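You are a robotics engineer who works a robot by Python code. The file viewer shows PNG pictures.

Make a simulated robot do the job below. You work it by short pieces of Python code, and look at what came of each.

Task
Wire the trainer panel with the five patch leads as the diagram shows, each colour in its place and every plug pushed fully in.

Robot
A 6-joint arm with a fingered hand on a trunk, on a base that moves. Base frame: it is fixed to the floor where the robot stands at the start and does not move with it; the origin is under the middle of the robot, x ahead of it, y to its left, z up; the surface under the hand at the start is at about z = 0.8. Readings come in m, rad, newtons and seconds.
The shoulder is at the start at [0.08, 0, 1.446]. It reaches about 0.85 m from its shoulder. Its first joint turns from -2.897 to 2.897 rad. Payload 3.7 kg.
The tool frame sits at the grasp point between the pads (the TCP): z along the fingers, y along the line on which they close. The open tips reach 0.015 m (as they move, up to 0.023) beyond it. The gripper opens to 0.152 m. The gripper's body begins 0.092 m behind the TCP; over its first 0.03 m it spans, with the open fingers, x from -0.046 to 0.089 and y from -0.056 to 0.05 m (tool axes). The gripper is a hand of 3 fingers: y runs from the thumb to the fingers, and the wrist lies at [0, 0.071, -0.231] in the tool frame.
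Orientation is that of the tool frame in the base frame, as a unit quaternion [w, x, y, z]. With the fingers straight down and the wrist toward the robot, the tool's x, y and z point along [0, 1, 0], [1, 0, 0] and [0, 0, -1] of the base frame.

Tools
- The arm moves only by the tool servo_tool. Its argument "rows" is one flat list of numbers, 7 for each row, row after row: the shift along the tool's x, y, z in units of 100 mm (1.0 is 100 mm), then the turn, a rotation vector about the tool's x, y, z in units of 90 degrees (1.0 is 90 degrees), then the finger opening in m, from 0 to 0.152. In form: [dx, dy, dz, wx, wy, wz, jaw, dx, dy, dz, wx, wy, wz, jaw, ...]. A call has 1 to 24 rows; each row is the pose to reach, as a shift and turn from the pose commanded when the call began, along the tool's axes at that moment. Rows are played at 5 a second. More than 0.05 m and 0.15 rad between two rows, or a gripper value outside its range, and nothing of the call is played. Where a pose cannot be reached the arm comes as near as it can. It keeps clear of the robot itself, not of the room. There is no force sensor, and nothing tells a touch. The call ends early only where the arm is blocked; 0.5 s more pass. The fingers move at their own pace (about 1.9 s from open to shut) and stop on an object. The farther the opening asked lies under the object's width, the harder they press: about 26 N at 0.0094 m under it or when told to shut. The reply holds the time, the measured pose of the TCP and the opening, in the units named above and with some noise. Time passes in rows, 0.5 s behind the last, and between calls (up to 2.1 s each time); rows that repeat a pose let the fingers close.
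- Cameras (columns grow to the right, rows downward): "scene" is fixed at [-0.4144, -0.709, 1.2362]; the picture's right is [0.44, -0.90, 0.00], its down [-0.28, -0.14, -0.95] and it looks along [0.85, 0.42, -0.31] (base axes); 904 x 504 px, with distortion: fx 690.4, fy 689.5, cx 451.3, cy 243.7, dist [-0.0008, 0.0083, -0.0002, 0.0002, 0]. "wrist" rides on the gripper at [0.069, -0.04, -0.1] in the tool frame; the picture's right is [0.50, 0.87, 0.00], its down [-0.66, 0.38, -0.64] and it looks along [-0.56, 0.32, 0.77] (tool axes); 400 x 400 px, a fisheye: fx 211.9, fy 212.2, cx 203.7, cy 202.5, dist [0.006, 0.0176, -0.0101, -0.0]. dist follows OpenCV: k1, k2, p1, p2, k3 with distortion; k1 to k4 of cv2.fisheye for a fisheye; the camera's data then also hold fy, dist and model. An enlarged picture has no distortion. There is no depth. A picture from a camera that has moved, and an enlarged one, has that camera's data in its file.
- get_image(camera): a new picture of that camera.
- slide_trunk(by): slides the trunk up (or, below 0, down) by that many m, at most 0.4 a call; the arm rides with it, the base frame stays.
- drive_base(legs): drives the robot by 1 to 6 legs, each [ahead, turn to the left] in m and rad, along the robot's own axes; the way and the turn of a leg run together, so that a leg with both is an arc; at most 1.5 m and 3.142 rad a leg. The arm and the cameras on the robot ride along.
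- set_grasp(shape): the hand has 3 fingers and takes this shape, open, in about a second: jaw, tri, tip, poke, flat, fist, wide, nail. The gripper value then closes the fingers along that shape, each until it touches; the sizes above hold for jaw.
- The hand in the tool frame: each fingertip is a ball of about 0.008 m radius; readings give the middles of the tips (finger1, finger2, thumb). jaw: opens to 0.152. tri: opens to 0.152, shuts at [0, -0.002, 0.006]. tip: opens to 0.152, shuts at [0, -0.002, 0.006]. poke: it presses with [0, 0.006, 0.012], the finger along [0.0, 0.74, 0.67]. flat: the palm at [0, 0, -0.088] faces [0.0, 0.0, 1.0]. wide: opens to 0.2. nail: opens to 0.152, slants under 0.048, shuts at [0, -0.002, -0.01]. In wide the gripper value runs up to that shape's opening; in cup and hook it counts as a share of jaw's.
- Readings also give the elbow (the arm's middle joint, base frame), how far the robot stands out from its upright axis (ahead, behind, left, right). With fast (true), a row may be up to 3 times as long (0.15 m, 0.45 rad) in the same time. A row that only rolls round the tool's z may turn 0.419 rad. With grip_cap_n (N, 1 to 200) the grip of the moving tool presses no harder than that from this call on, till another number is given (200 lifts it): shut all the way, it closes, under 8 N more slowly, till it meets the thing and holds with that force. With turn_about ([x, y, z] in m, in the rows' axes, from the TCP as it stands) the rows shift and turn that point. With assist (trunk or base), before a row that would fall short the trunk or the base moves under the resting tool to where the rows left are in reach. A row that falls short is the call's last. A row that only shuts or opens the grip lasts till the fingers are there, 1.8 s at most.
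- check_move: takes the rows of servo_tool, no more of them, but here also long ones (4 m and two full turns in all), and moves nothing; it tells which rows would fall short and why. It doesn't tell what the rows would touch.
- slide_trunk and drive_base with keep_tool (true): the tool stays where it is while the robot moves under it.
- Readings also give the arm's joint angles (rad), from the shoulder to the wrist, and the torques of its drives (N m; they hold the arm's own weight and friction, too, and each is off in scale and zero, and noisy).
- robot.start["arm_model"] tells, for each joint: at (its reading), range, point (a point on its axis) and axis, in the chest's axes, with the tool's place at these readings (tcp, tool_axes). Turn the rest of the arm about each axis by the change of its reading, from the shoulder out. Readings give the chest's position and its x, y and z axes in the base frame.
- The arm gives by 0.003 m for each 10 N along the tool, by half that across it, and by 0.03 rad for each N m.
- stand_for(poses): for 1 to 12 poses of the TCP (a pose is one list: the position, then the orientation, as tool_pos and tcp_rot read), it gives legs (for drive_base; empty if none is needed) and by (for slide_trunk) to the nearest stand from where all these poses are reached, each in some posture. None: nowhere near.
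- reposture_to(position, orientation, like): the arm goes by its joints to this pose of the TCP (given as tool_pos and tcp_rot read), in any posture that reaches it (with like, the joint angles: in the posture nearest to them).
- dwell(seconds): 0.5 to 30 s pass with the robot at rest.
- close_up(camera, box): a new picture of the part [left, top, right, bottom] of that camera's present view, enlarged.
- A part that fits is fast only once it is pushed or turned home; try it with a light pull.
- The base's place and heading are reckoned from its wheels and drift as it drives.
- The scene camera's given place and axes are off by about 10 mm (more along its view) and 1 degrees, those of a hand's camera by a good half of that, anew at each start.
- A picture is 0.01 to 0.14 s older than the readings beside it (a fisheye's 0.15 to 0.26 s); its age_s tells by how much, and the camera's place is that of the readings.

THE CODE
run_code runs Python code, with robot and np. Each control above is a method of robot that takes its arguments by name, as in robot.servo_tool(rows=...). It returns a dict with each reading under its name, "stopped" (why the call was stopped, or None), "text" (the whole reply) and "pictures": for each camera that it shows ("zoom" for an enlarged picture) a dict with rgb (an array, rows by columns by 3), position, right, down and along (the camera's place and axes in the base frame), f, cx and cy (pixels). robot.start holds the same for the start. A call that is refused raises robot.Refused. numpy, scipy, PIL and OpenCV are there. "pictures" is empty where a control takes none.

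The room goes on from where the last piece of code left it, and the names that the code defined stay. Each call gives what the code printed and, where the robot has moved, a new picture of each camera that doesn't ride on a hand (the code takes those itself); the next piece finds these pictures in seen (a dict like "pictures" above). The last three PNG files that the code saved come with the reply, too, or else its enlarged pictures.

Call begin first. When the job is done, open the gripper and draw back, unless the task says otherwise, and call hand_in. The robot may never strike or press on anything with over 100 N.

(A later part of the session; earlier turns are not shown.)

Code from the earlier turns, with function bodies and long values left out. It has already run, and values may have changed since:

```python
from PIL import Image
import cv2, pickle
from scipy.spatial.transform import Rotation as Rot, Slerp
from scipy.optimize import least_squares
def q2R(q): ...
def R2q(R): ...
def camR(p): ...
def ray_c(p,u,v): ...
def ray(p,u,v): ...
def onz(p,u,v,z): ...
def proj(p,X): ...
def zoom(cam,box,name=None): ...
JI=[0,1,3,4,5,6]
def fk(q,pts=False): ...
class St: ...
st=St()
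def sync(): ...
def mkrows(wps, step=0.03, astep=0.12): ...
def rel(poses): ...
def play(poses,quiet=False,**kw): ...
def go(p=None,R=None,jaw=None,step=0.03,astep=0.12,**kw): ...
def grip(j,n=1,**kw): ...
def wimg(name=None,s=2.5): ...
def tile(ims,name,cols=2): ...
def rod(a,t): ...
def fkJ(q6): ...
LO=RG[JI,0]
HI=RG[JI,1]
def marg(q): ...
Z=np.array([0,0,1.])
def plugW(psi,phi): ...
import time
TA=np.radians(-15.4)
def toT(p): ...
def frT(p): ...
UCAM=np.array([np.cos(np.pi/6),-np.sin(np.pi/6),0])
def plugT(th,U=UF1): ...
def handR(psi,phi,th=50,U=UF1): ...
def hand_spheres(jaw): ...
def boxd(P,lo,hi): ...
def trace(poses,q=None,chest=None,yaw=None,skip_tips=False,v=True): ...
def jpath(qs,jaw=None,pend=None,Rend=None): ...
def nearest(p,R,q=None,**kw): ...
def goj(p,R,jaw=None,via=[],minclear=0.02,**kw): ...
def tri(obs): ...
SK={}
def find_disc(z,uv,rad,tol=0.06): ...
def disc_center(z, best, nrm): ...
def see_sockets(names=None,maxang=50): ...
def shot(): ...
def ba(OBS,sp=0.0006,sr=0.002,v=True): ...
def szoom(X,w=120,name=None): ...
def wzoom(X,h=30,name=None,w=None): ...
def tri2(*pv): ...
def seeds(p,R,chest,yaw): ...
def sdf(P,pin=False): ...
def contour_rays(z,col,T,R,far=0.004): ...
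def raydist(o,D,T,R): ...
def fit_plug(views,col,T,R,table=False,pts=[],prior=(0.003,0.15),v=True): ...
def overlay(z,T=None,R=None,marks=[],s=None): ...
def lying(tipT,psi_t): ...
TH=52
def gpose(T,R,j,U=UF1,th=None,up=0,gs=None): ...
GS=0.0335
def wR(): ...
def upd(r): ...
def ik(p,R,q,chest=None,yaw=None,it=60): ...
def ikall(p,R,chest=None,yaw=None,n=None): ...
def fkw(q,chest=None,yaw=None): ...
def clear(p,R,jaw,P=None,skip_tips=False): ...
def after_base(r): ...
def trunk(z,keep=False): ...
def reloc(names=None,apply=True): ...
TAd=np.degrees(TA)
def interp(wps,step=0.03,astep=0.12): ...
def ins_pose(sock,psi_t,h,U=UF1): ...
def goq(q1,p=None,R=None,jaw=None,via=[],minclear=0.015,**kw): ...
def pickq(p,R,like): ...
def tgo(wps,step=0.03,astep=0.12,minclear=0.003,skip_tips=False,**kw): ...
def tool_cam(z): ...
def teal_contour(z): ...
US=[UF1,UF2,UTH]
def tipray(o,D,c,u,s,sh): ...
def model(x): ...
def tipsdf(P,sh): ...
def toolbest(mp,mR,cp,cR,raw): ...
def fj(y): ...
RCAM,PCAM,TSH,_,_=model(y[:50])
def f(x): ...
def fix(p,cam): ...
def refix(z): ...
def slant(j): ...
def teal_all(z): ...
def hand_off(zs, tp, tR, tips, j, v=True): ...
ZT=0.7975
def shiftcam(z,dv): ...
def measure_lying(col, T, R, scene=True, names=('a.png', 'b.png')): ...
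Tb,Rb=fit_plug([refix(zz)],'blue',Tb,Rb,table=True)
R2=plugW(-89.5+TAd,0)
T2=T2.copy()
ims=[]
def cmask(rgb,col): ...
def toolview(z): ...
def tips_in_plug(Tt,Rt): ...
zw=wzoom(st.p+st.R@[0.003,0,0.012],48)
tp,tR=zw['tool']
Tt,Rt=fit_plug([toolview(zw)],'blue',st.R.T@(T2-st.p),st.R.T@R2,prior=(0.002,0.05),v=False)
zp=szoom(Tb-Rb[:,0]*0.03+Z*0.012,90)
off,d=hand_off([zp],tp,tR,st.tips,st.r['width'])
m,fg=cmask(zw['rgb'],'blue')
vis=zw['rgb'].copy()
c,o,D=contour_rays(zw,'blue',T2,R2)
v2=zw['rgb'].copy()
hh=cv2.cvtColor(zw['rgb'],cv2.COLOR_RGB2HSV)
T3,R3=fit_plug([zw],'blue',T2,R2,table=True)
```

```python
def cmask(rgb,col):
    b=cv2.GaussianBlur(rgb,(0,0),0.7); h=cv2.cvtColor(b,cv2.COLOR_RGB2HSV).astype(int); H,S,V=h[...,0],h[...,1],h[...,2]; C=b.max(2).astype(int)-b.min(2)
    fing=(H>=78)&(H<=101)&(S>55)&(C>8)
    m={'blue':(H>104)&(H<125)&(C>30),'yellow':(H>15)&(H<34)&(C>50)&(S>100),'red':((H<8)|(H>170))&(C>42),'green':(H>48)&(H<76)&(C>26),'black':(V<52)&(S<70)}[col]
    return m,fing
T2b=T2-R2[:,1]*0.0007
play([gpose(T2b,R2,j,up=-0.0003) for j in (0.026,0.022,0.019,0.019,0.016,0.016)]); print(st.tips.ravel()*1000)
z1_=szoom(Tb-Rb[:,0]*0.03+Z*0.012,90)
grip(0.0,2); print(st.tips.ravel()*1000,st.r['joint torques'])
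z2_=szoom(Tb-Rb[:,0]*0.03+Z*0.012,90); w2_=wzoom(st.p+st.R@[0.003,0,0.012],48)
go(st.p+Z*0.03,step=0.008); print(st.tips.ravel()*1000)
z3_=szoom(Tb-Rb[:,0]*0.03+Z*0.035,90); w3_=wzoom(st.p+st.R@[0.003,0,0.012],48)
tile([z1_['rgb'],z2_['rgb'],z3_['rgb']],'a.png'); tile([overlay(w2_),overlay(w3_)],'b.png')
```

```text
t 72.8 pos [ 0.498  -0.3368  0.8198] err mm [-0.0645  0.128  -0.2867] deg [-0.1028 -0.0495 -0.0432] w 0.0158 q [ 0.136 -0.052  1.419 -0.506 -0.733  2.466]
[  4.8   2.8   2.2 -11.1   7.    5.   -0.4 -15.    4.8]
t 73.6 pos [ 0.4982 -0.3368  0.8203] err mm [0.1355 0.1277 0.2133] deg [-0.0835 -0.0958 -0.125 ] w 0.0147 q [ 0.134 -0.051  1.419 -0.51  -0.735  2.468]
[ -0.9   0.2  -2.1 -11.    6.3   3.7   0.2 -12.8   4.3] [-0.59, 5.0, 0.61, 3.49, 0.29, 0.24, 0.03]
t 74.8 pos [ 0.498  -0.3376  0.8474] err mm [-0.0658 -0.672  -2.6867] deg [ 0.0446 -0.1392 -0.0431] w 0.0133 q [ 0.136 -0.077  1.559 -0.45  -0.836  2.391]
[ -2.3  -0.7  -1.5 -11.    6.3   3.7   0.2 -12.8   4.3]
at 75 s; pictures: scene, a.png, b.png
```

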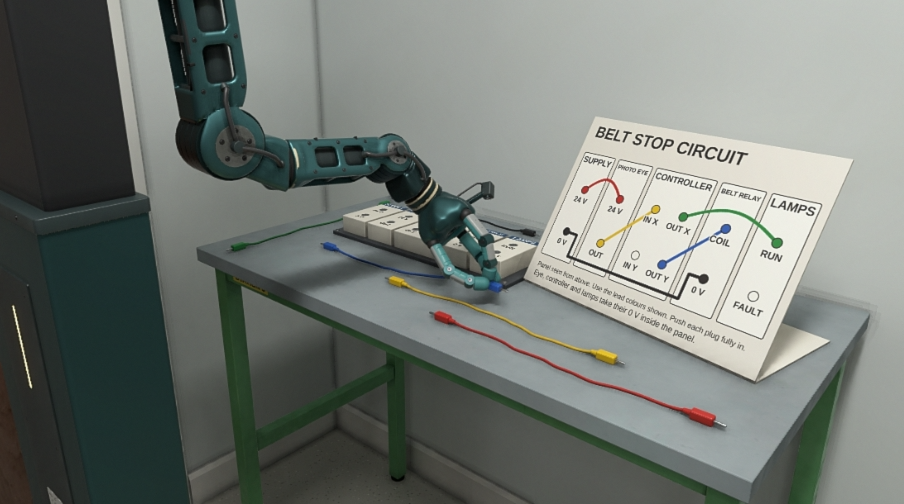

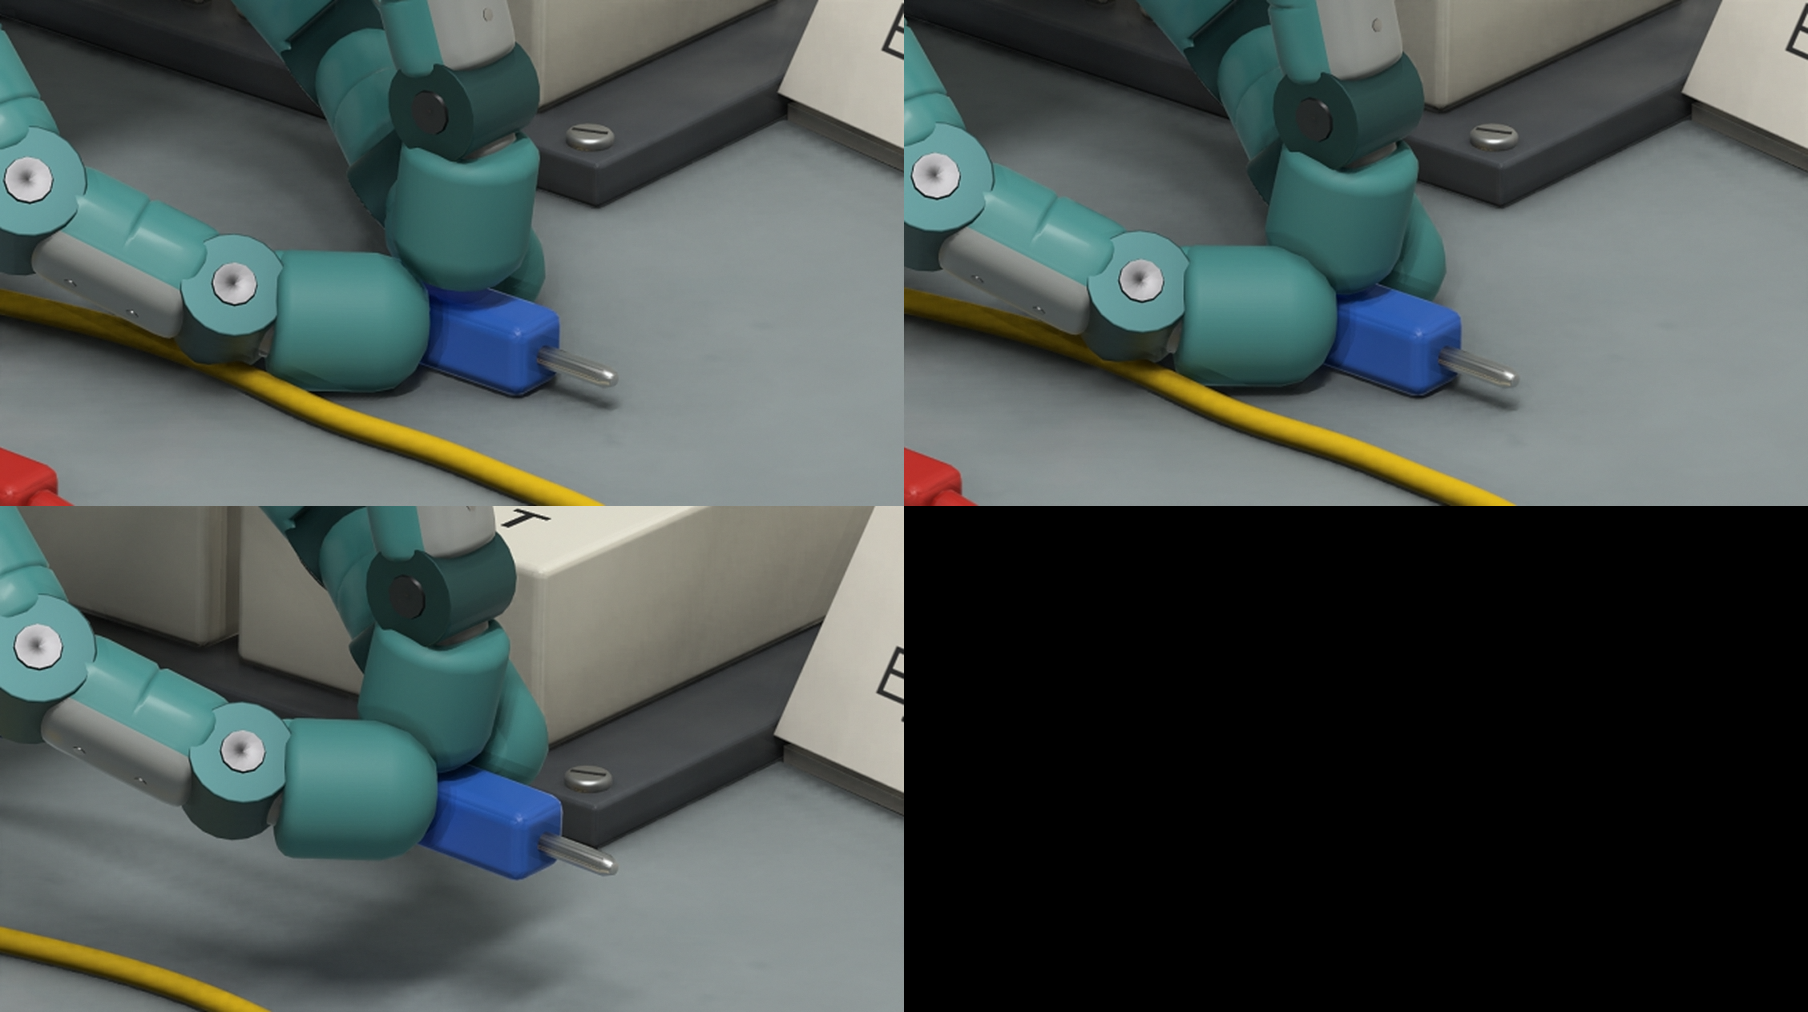

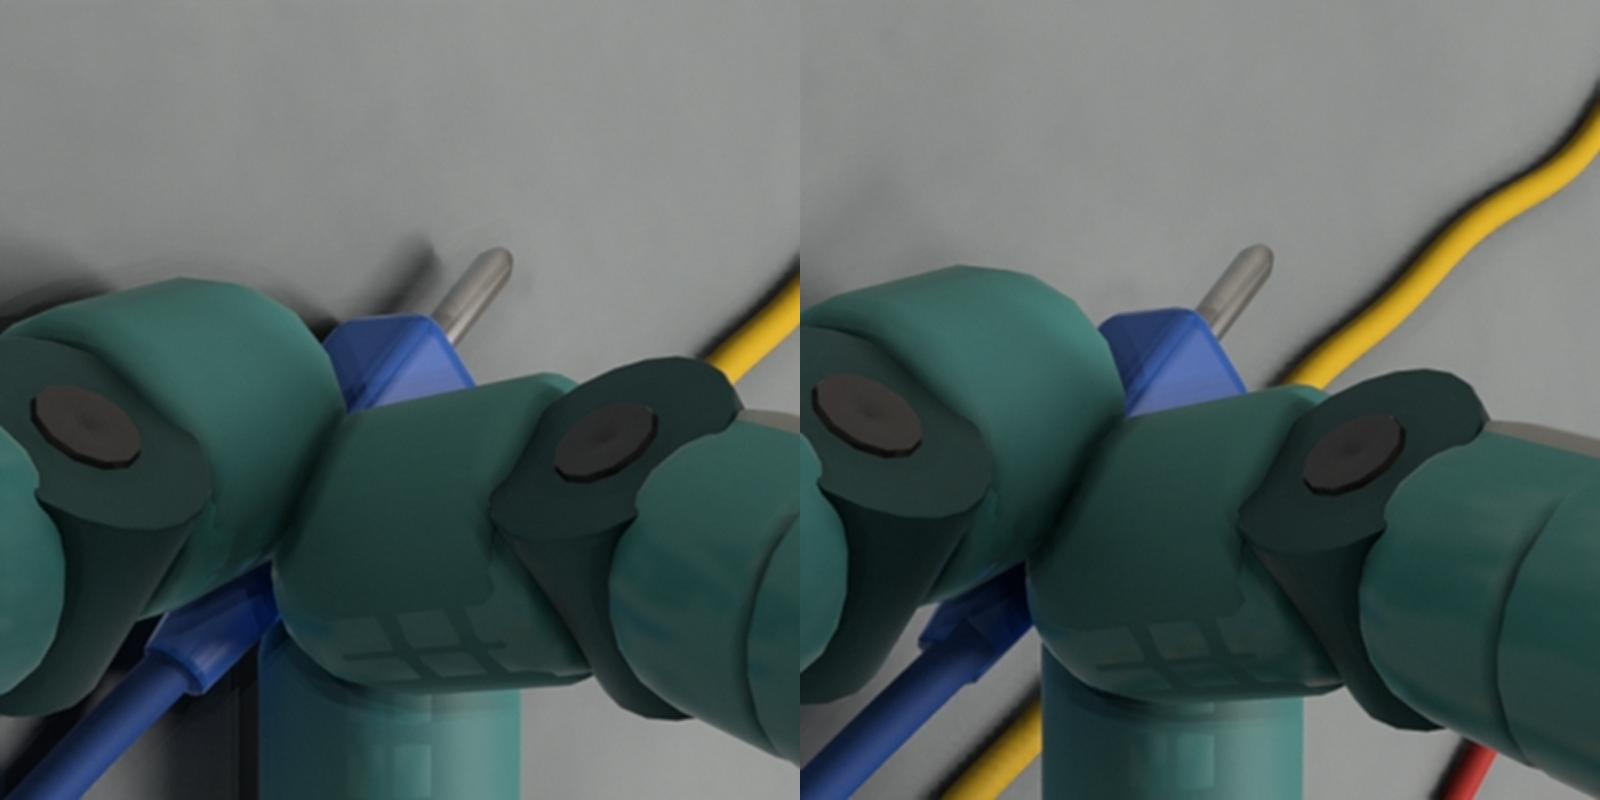

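```python
PANEL=[[0.625,-0.175,0.7],[0.775,0.255,0.841]]
g_T=st.R.T@(T2b+Z*0.03-st.p); g_R=plugT(TH)
def held(Tw,Rw): R=Rw@g_R.T; return Tw-R@g_T,R,0.0
print(g_T)
ok=tgo([(st.p+Z*0.09,st.R,0.0),held(SK['OUTY']+frT([-0.03,-0.03,0.07]),plugW(-105+TAd,90)),held(SK['OUTY']+Z*0.025,plugW(-105+TAd,90))],step=0.02,astep=0.08)
print(st.tips.ravel()*1000)
w=fix(wimg('c.png'),'wrist'); zw=wzoom(SK['OUTY']+Z*0.02,45,w=w); zs_=szoom(SK['OUTY']+Z*0.028,100)
Tw=st.p+st.R@g_T; Rw=st.R@g_R
Image.fromarray(overlay(zw,Tw,Rw,marks=[SK['OUTY']])).save('a.png'); Image.fromarray(overlay(zs_,Tw,Rw,marks=[SK['OUTY']])).save('b.png')
```

```text
[0.0094 0.0054 0.0338]
trace: err 0.0000 marg 0.46 dq 0.09 clear (0.0331, 'panel', 13) qend [ 0.43  0.16  1.43  1.1  -1.13  2.43]
t 81.5 pos [ 0.6446 -0.1721  0.8963] err mm [-0.5193  0.9359 -1.575 ] deg [0.2535 0.1678 0.0598] w 0.0112 q [ 0.429  0.168  1.414  1.101 -1.134  2.419]
[ -2.4  -0.6  -0.9 -10.5   6.2   4.8   1.1 -11.9   4.3]
at 82 s; pictures: scene, c.png, a.png, b.png
```

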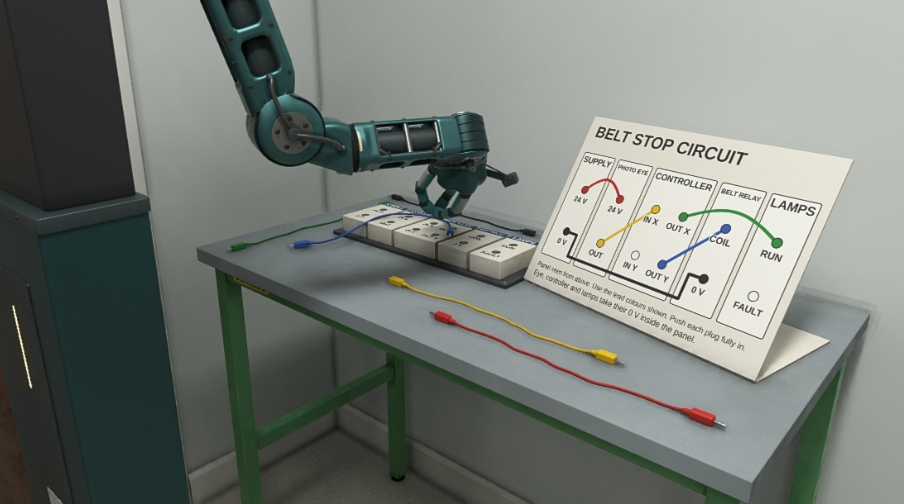

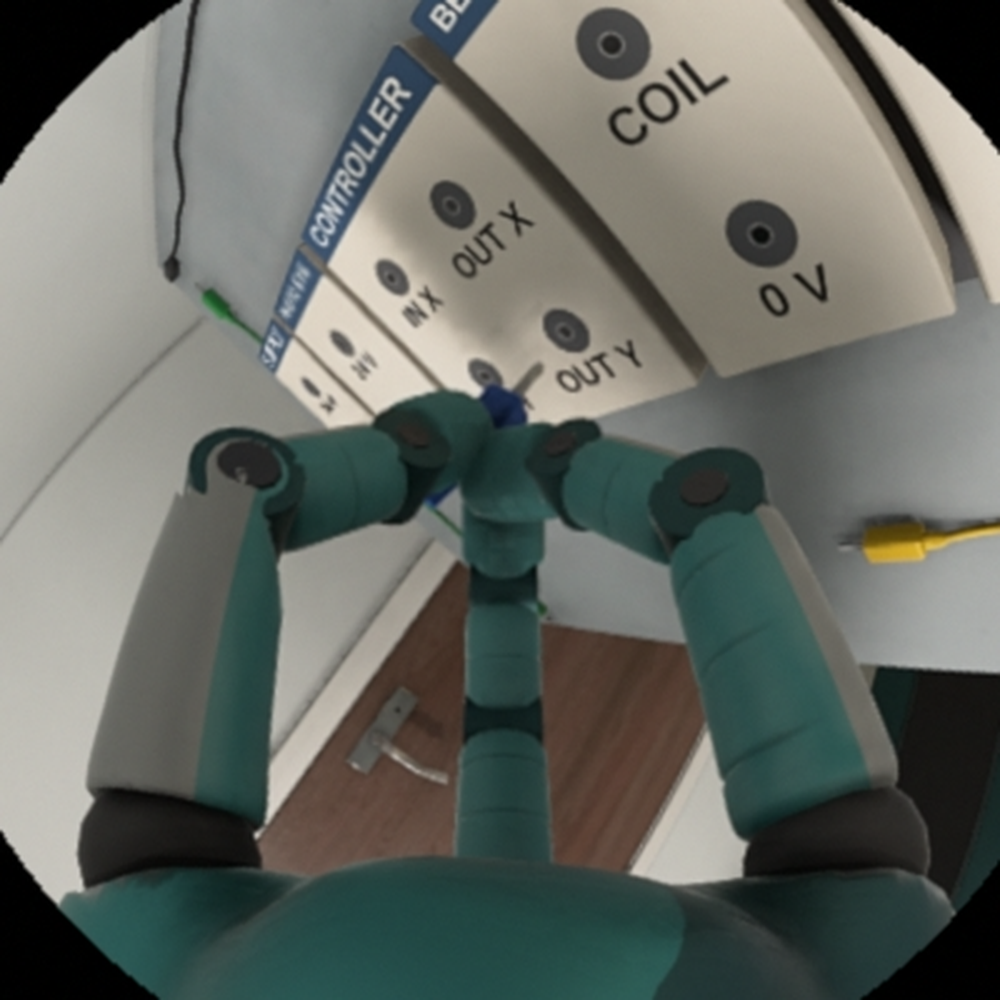

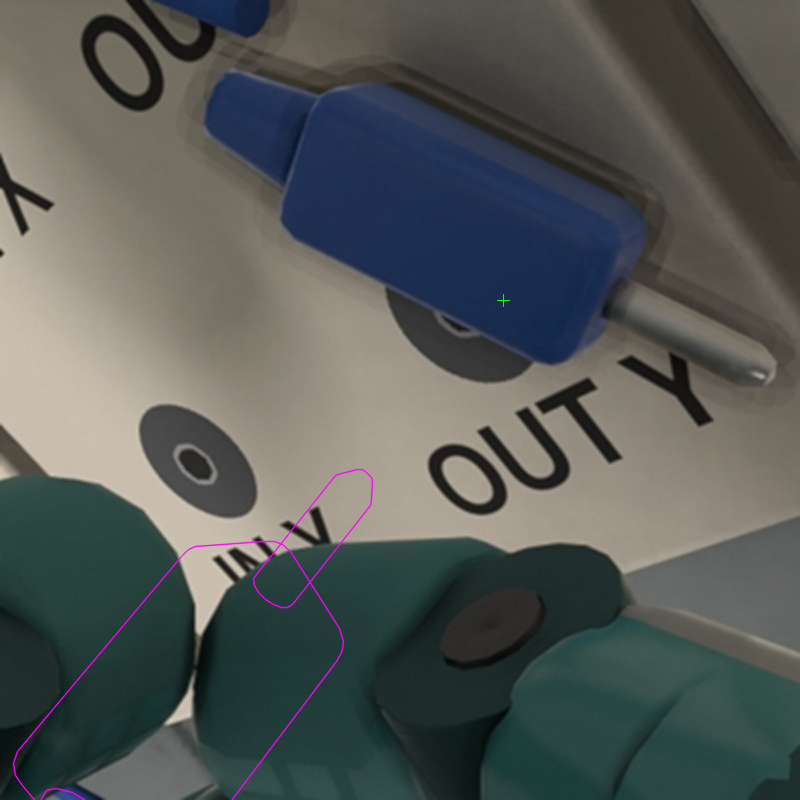

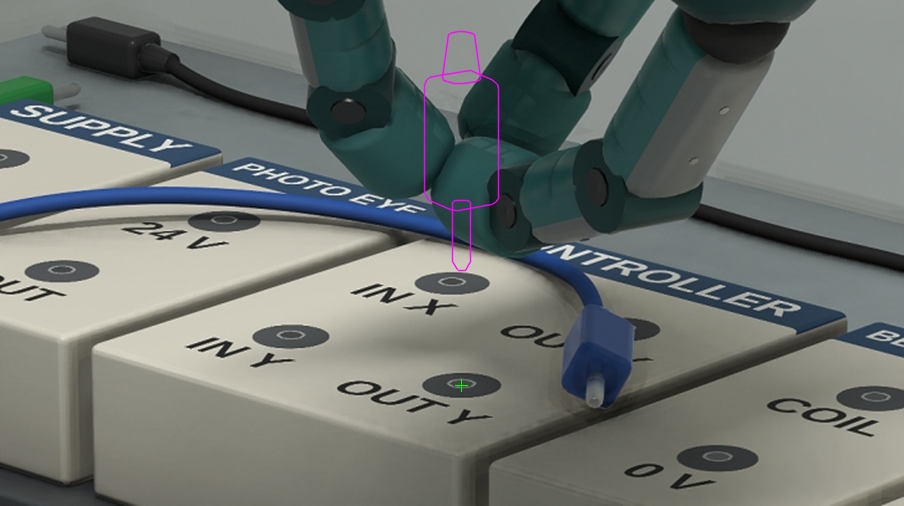

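```python
go(st.p+Z*0.06+frT([-0.01,0,0]),jaw=0.0)
go(jaw=0.06)
p=frT([0.62,0.03,0.99]); R=handR(-75+TAd,0,38,UCAM); q1=pickq(p,R,st.q[JI]); print(q1)
goq(q1,p,R,jaw=0.152)
w=fix(wimg('c.png'),'wrist'); zs_=szoom(frT([0.62,0.08,0.83]),260,'b.png')
```

```text
t 83.4 pos [ 0.6365 -0.169   0.9574] err mm [ 1.0266  1.3932 -0.475 ] deg [ 0.09    0.0512 -0.0888] w 0.0001 q [ 0.436  0.143  1.681  1.019 -1.257  2.642]
t 84.5 pos [ 0.6364 -0.1689  0.9575] err mm [ 0.9268  1.4934 -0.375 ] deg [0.2166 0.005  0.0909] w 0.0591 q [ 0.438  0.143  1.681  1.021 -1.258  2.641]
[-0.5674  0.1019  1.8587 -1.0508 -1.4397 -2.6922]
trace: err 0.0001 marg 0.31 dq 0.11 clear (0.031, 'panel', 6) qend [-0.57  0.1   1.86 -1.05 -1.44 -2.69]
t 95.8 pos [ 0.6069 -0.1354  0.9888] err mm [ 1.1671  0.3015 -1.2   ] deg [ 0.0632 -0.0393 -0.0377] w 0.1497 q [-0.569  0.105  1.848 -1.052 -1.435 -2.684]
at 96 s; pictures: scene, c.png, b.png
```

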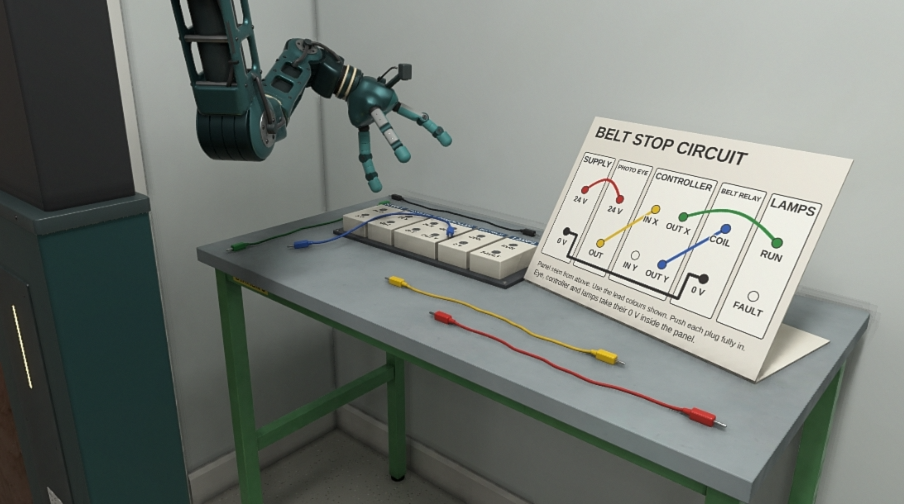

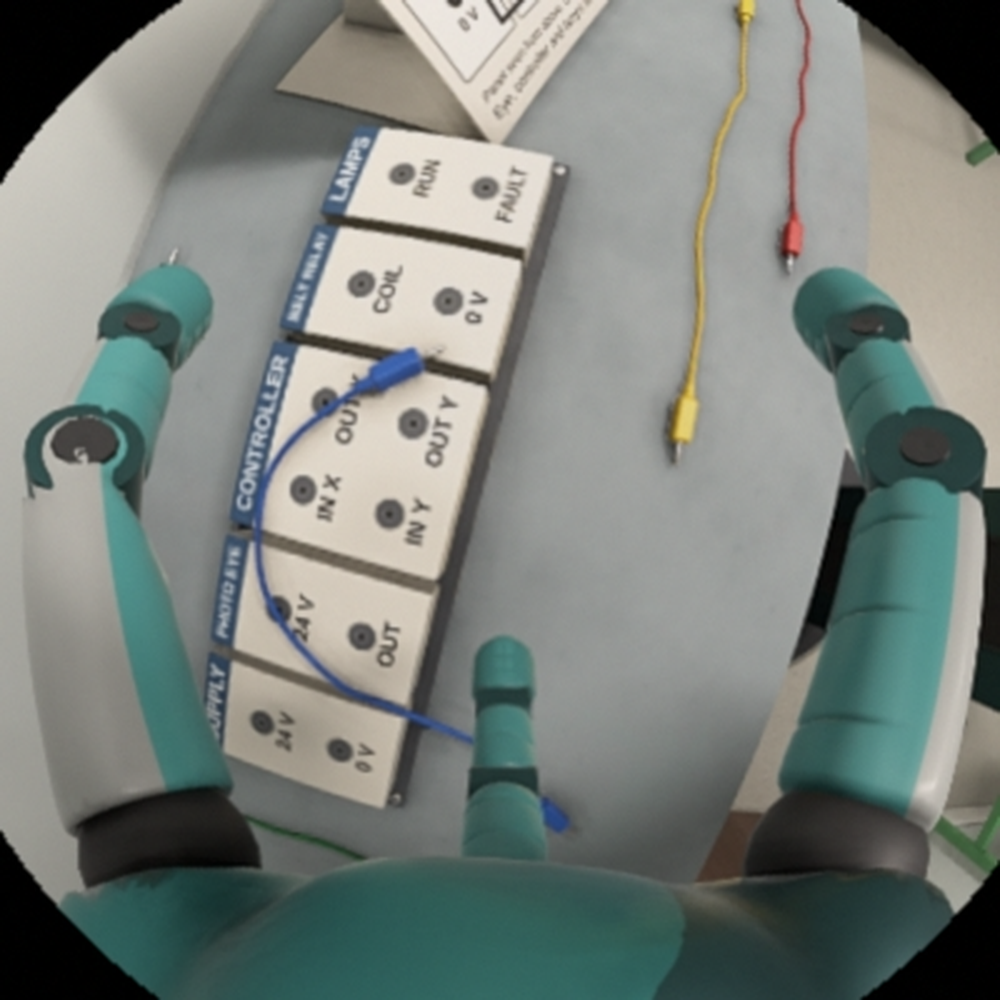

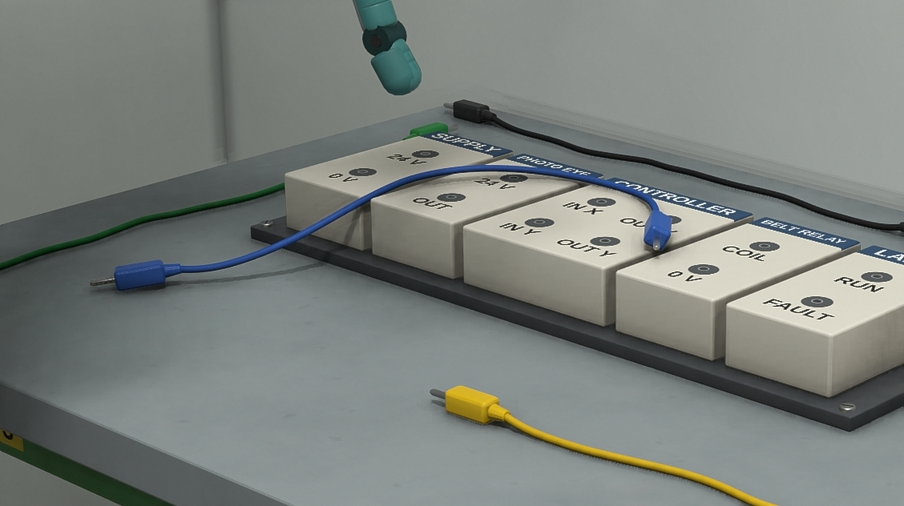

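```python
def wreg(names,v=True):
    # shift of the wrist camera that puts the seen sockets on their known places
    o=see_sockets(names,maxang=60)
    if len(o)<2: print('few',list(o)); return None
    A=np.zeros((3,3));b=np.zeros(3); rs=[]
    for n,x in o.items():
        d=x['R']@x['d']; M=np.eye(3)-np.outer(d,d); A+=M; b+=M@(SK[n]-x['pos']); rs.append((M,SK[n]-x['pos']))
    dv=np.linalg.solve(A,b)
    if v: print('wreg',list(o),'shift(T) mm',toT(dv)*1000,'res',[round(np.linalg.norm(M@(e-dv))*1000,2) for M,e in rs])
    return dv
dv=wreg(['RUN','FAULT','COIL','B0','INY','POUT','S24','S0'])
X0=tri([ray(w,398/2.5,370/2.5),ray(zs_,657,232)]); print(toT(X0))
zw=shiftcam(wzoom(X0,30),dv); zs2=szoom(X0,70)
Rg=plugW(-150+TAd,10); Tg,Rg=fit_plug([zw,zs2],'blue',X0+Rg[:,0]*0.027,Rg,prior=(0.005,0.3))
print(toT(Tg-Rg[:,0]*0.04),Rg.T@Z)
Image.fromarray(overlay(zw,Tg,Rg)).save('a.png'); Image.fromarray(overlay(zs2,Tg,Rg)).save('b.png')
X1=onz(zs_,140,275,ZT+0.006); zs3=szoom(X1,70); T1,R1=lying(toT(X1)+[-0.018,0.018,0],135); T1,R1=fit_plug([zs3],'blue',T1,R1,table=True); Image.fromarray(overlay(zs3,T1,R1)).save('c.png')
```

```text
wreg ['RUN', 'FAULT', 'COIL', 'B0', 'INY', 'POUT', 'S24', 'S0'] shift(T) mm [-2.7974  2.6329 -0.1678] res [np.float64(0.2), np.float64(0.39), np.float64(0.19), np.float64(0.09), np.float64(0.35), np.float64(0.27), np.float64(0.44), np.float64(0.21)]
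[ 0.6867 -0.0091  0.8472]
fit n [188, 29] rms mm 0.25 tip(T) [ 0.665  -0.0255  0.8466] psi_t -139.1 a [-0.8997 -0.4298 -0.0759]
[0.6951 0.0006 0.8496] [-0.0759 -0.1703  0.9825]
fit n [134] rms mm 0.32 tip(T) [0.5063 0.2481 0.8035] psi_t 160.7 a [-0.8222  0.5692  0.    ]
at 96 s; pictures: a.png, b.png, c.png
```

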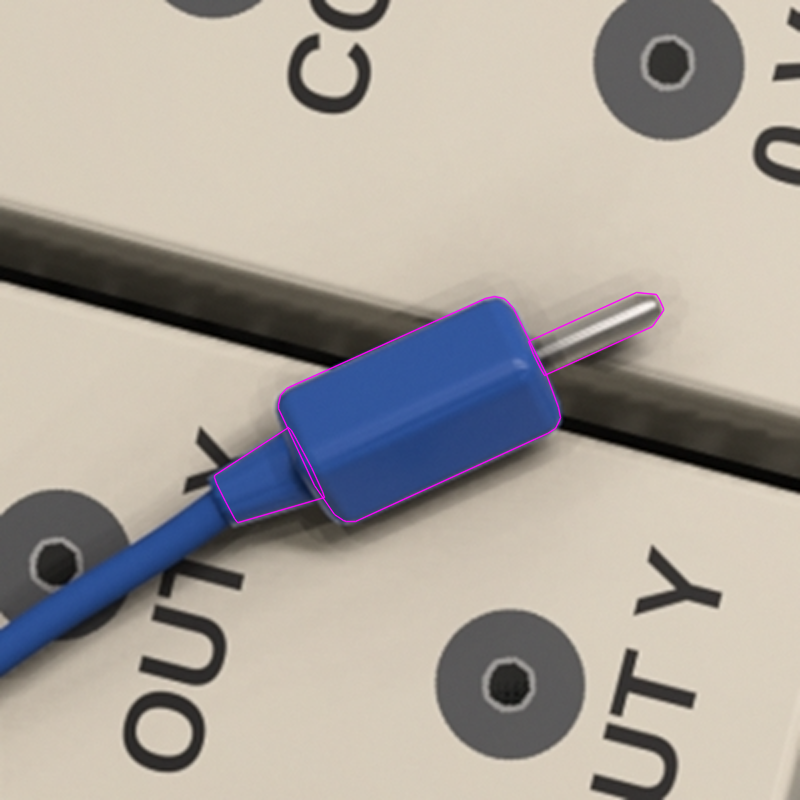

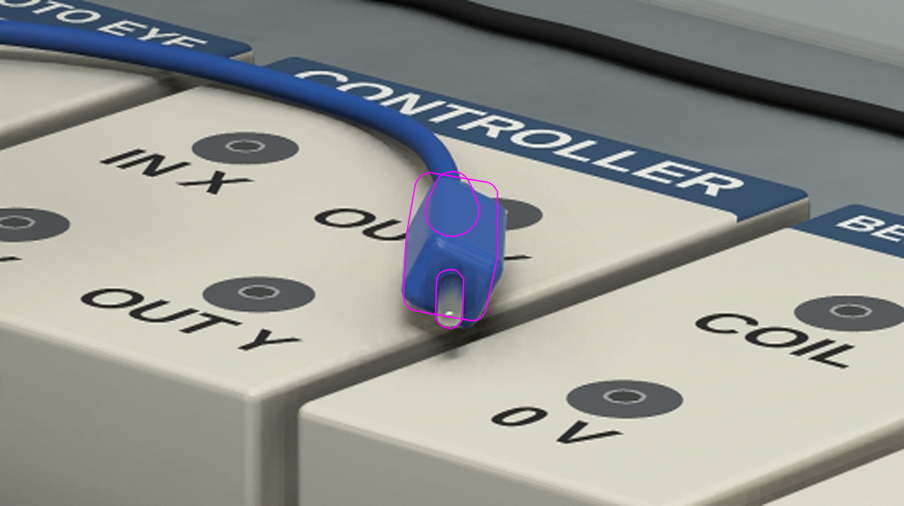

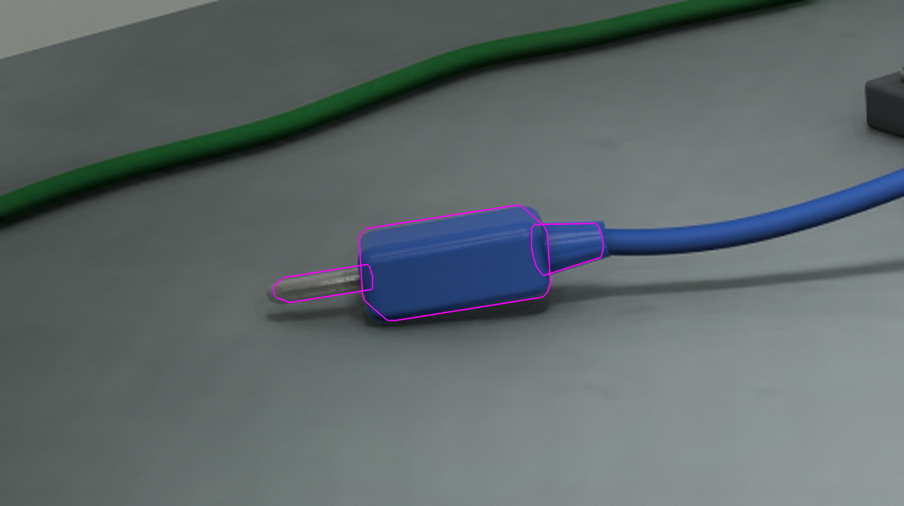

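```python
LEGS=[np.array([0.435,0.34]),np.array([0.455,-0.61])]
def base_ok(X,Y): return X<=0.21 and Y<0.3 and all(np.hypot(X-l[0],Y-l[1])>0.335 for l in LEGS)
def path_q(path,chest,yaw):
    # follow both wrist branches through the path by the closed-form seeds
    out=[]
    S=[seeds(p,R,chest,yaw) for p,R,j in path]
    if any(len(s)==0 for s in S): return out
    for q in S[0]:
        Q=[q]; 
        for s in S[1:]:
            c=[]
            for x in s:
                x=x.copy(); x[[3,5]]+=2*np.pi*np.round((Q[-1][[3,5]]-x[[3,5]])/(2*np.pi)); c.append(x)
            Q.append(min(c,key=lambda x:np.abs(x-Q[-1]).sum()))
        Q=np.array(Q); m=np.minimum(Q-LO,HI-Q); m[:,2]=np.minimum(Q[:,2]-0.35,HI[2]-Q[:,2])
        out.append((min(m.min(),np.abs(Q[:,4]).min()+0.05),np.abs(np.diff(Q,axis=0)).max() if len(Q)>1 else 0,Q))
    return out
def search(path,Xs=(0.04,0.1,0.16,0.21),Ys=(-0.3,-0.2,-0.1,0,0.1,0.2),Zs=(1.25,1.33,1.4,1.46),n=6,yaw_t=0):
    res=[]
    for X in Xs:
        for Y in Ys:
            if not base_ok(X,Y): continue
            for cz in Zs:
                ch=frT([X,Y,cz])
                for m,dq,Q in path_q(path,ch,TA+yaw_t):
                    if m>0.05 and dq<1.0: res.append((round(m,2),X,Y,cz,round(dq,2),np.round(Q[0],2),np.round(Q[-1],2)))
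    res.sort(key=lambda r:-r[0])
    for r in res[:n]: print(*r)
    if not res: print('none')
    return res
Tq=np.r_[Tg[:2],SK['OUTY'][2]+0.006]; Rq=plugW(-139+TAd,0)
for psi in (-110,-125):
    g=gpose(Tq,Rq,0.03); path=interp([gpose(Tq,Rq,0.03,up=0.03,gs=GS+0.03),g,(g[0]+Z*0.06,g[1],0),ins_pose('OUTY',psi,0.05),ins_pose('OUTY',psi,-0.014)],0.08,0.35)
    t0=time.time(); print(psi,len(path),min(clear(*p,skip_tips=True) for p in path)); search(path); print(time.time()-t0)
```

```text
-110 9 (0.011, 'panel', 2)
none
1.14481520652771
-125 9 (0.011, 'panel', 2)
none
0.9579479694366455
at 96 s; pictures: none, as the robot has not moved
```

```python
def apose(T,psi_t,k,side,zs,j,up=0.0,s=0.030):
    # top-down pinch; single finger US[k] on the side 'side' (+1 left of the pin direction)
    Rp=plugW(psi_t+TAd,0); a,l=Rp[:,0],Rp[:,1]; u=US[k]
    R=np.stack([side*l,np.cross(-Z,side*l),-Z],1)@np.stack([u,np.cross(Z,u),Z],1).T
    C=np.array(T)-a*s; p=C-side*l*0.004; p[2]=zs+0.0145+up; return p,R,j
ZP=SK['OUTY'][2]; Tdst=frT([0.572,-0.215,0])
for k in range(3):
    for side in (1,-1):
        path=interp([apose(Tg,-139,k,side,ZP,0.04,0.05),apose(Tg,-139,k,side,ZP,0.04),apose(Tg,-139,k,side,ZP,0.0,0.04),apose(Tdst,-85,k,side,ZP,0.0,0.03),apose(Tdst,-85,k,side,ZT,0.04)],0.08,0.3)
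        print(k,side,min(clear(*p,skip_tips=True) for p in path),[(round(m,2),np.round(Q[0],2),np.round(Q[-1],2)) for m,dq,Q in path_q(path,st.chest,st.yaw) if m>0])
print(st.q[JI],st.chest)
```

```text
0 1 (0.0099, 'panel', 2) []
0 -1 (0.0243, 'panel', 9) [(np.float64(0.08), array([-0.11,  0.55,  1.11, -0.66, -1.92, -1.27]), array([ 0.42,  0.06,  1.5 , -0.41, -0.98, -2.47]))]
1 1 (0.0099, 'panel', 8) []
1 -1 (0.0243, 'panel', 15) [(np.float64(0.13), array([ 0.07,  0.24,  1.61,  0.18, -1.17,  2.87]), array([ 0.7 ,  0.3 ,  1.18,  0.67, -1.66,  1.31]))]
2 1 (0.0099, 'panel', 14) []
2 -1 (0.0243, 'panel', 3) []
[-0.569  0.105  1.848 -1.052 -1.435 -2.684] [ 0.1584 -0.0419  1.4188]
at 96 s; pictures: none, as the robot has not moved
```

```python
trunk(1.46)
k,side=1,-1
path=interp([apose(Tg,-139,k,side,ZP,0.04,0.05),apose(Tg,-139,k,side,ZP,0.04),apose(Tg,-139,k,side,ZP,0.0,0.04),apose(Tdst,-85,k,side,ZP,0.0,0.03),apose(Tdst,-85,k,side,ZT,0.04)],0.08,0.3)
print([(round(m,2),np.round(Q[0],2),np.round(Q[-1],2)) for m,dq,Q in path_q(path,st.chest,st.yaw) if m>0])
go(jaw=0.045)
p,R,j=apose(Tg,-139,k,side,ZP,0.045,0.12); q1=pickq(p,R,[0.07,0.24,1.61,0.18,-1.17,2.87]); print(q1)
if goq(q1,p,R):
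    tgo([apose(Tg,-139,k,side,ZP,0.045,0.02)])
    w=fix(wimg('c.png'),'wrist'); dv=wreg(['RUN','FAULT','COIL','B0','INY','INX','OUTY','POUT'])
    zs2=szoom(X0+Z*0.015,110); tp,tR=w['tool']; hand_off([zs2],tp,tR,st.tips,st.r['width']); Image.fromarray(overlay(zs2,marks=[tp+dv+tR@t for t in st.tips])).save('b.png')
```

```text
base(T) [0.1635 0.0035 0.    ] yaw_t 0.3 chest z 1.4585 tcp(T) [0.6206 0.0308 1.0281] stopped None
[(np.float64(0.16), array([ 0.07,  0.24,  1.47,  0.19, -1.03,  2.84]), array([ 0.7 ,  0.35,  0.93,  0.67, -1.51,  1.19]))]
t 99.4 pos [ 0.6066 -0.1351  1.0286] err mm [ 0.1    -0.0002  0.5   ] deg [-0.0215  0.0753 -0.0861] w 0.0418 q [-0.569  0.105  1.85  -1.051 -1.435 -2.684]
[ 0.0733  0.2635  1.6951  0.1734 -1.2817  2.8906]
trace: err 0.0000 marg 0.11 dq 0.11 clear (0.0793, 'diagram', 0) qend [ 0.07  0.26  1.7   0.17 -1.28  2.89]
t 110.8 pos [ 0.663  -0.1917  0.9758] err mm [-0.0975  0.1352  1.7278] deg [-0.0904 -0.2396  0.0966] w 0.0453 q [ 0.066  0.265  1.695  0.171 -1.279  2.892]
trace: err 0.0000 marg 0.13 dq 0.10 clear (0.0191, 'panel', 0) qend [ 0.07  0.24  1.34  0.21 -0.92  2.81]
t 112.1 pos [ 0.6641 -0.1925  0.8758] err mm [ 1.0013 -0.6665  1.7278] deg [-0.0778  0.0841 -0.1493] w 0.0456 q [ 0.07   0.248  1.34   0.204 -0.918  2.817]
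wreg ['FAULT', 'COIL', 'INY', 'POUT'] shift(T) mm [-2.0034 -2.1592  1.9798] res [np.float64(1.12), np.float64(0.73), np.float64(0.56), np.float64(1.17)]
hand off right/up mm [-1.4139 -5.1116] n 74 rms 0.41
at 112 s; pictures: scene, c.png, b.png
```

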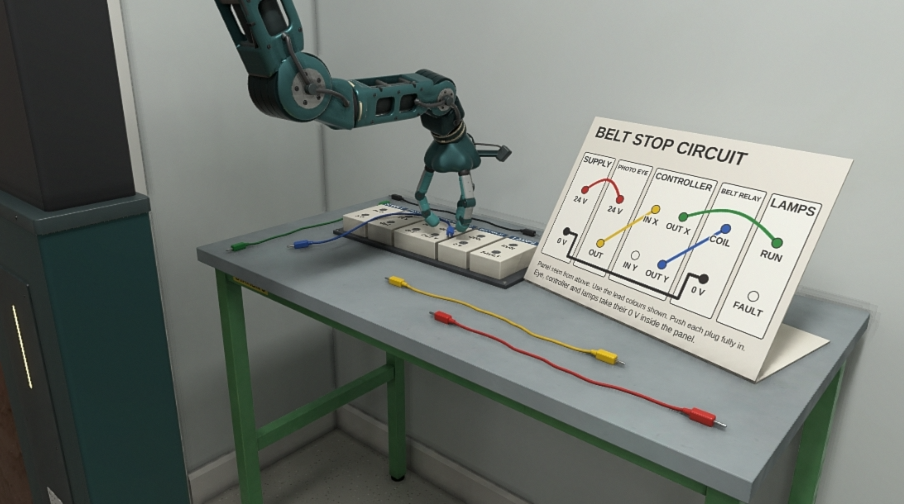

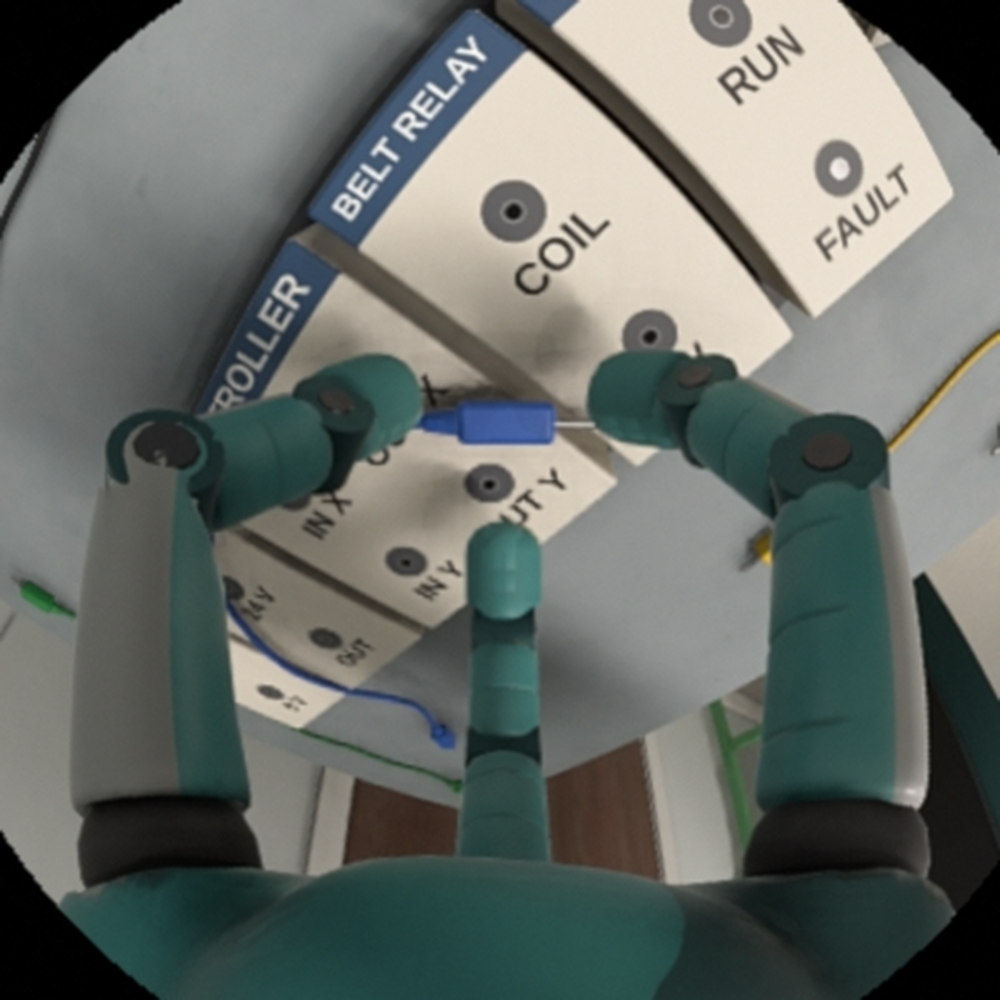

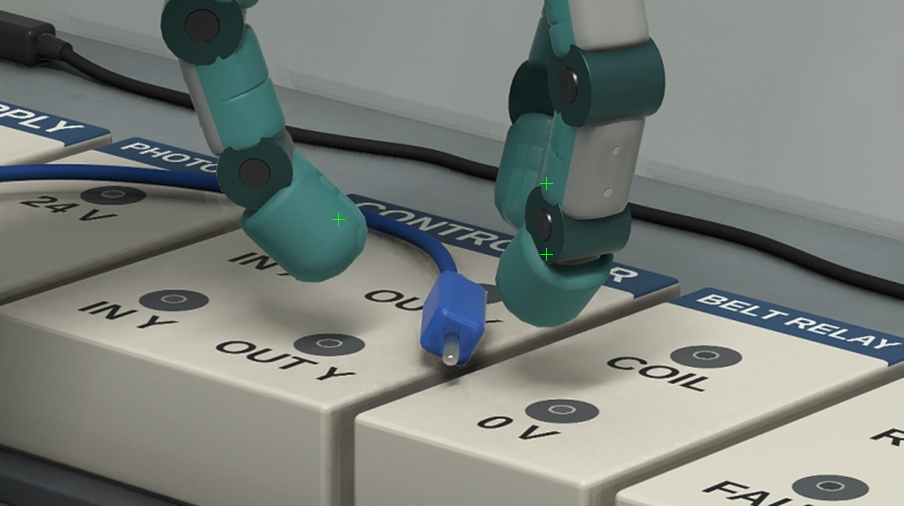

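```python
def pnp(names,v=True,sr=0.015):
    o=see_sockets(names,maxang=62)
    if len(o)<2: print('few',list(o)); return None
    x0=list(o.values())[0]; P0,R0=x0['pos'],x0['R']
    def f(x):
        R=Rot.from_rotvec(x[:3]).as_matrix()@R0; res=[]
        for n,a in o.items():
            d=R.T@(SK[n]-P0-x[3:]); res+=list((d/np.linalg.norm(d)-a['d'])/0.0007)
        return np.r_[res,x[:3]/sr,x[3:]/0.01]
    s=least_squares(f,np.zeros(6),x_scale=0.001); R=Rot.from_rotvec(s.x[:3]).as_matrix()@R0; P=P0+s.x[3:]
    tR=R@RCAM.T; tp=P-tR@PCAM
    if v: print('pnp',list(o),'rot(T) deg',np.degrees(toT(s.x[:3])),'cam shift',toT(s.x[3:])*1000,'rms mrad %.2f'%(np.sqrt(np.mean(s.fun[:-6]**2))*0.7),'tcp true-cmd (T)',toT(tp-st.p)*1000)
    return tp,tR
tp2,tR2=pnp(['RUN','FAULT','COIL','B0','INY','OUTY','POUT','S0'])
hand_off([zs2],tp2,tR2,st.tips,st.r['width'])
def tipoutline(z,tp,tR,tips,j,s=1):
    im=overlay(z,marks=[tp+tR@t for t in tips],s=s)
    for k in range(3):
        u=US[k]; sl=slant(j); d=-u*np.sin(sl)+Z*np.cos(sl); e=np.cross(Z,u); g=np.cross(d,e); Rr,xe,ra,_=TSH
        prof=[(-0.014,Rr)]+[(xe-ra+ra*np.sin(t),Rr-ra+ra*np.cos(t)) for t in np.linspace(0,np.pi/2,7)]
        P=[proj(z,tp+tR@(tips[k]+d*x+r*(e*np.cos(a)+g*np.sin(a))))*s for x,r in prof for a in np.linspace(0,6.28,24)]
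        cv2.polylines(im,[cv2.convexHull(np.array(P).round().astype(np.int32))],True,(255,0,255),1,cv2.LINE_AA)
    return im
Image.fromarray(tipoutline(zs2,tp2,tR2,st.tips,0.045)).save('a.png')
zw=wzoom(st.p,70); Image.fromarray(tipoutline(zw,*zw['tool'],st.tips,0.045,2)).save('b.png')
```

```text
pnp ['FAULT', 'COIL', 'INY', 'POUT', 'S0'] rot(T) deg [0.0386 0.4639 0.532 ] cam shift [-0.2452 -1.6617  1.4404] rms mrad 0.14 tcp true-cmd (T) [-0.8773 -2.6642  3.1634]
hand off right/up mm [-2.1142 -5.9432] n 76 rms 0.42
at 112 s; pictures: a.png, b.png
```

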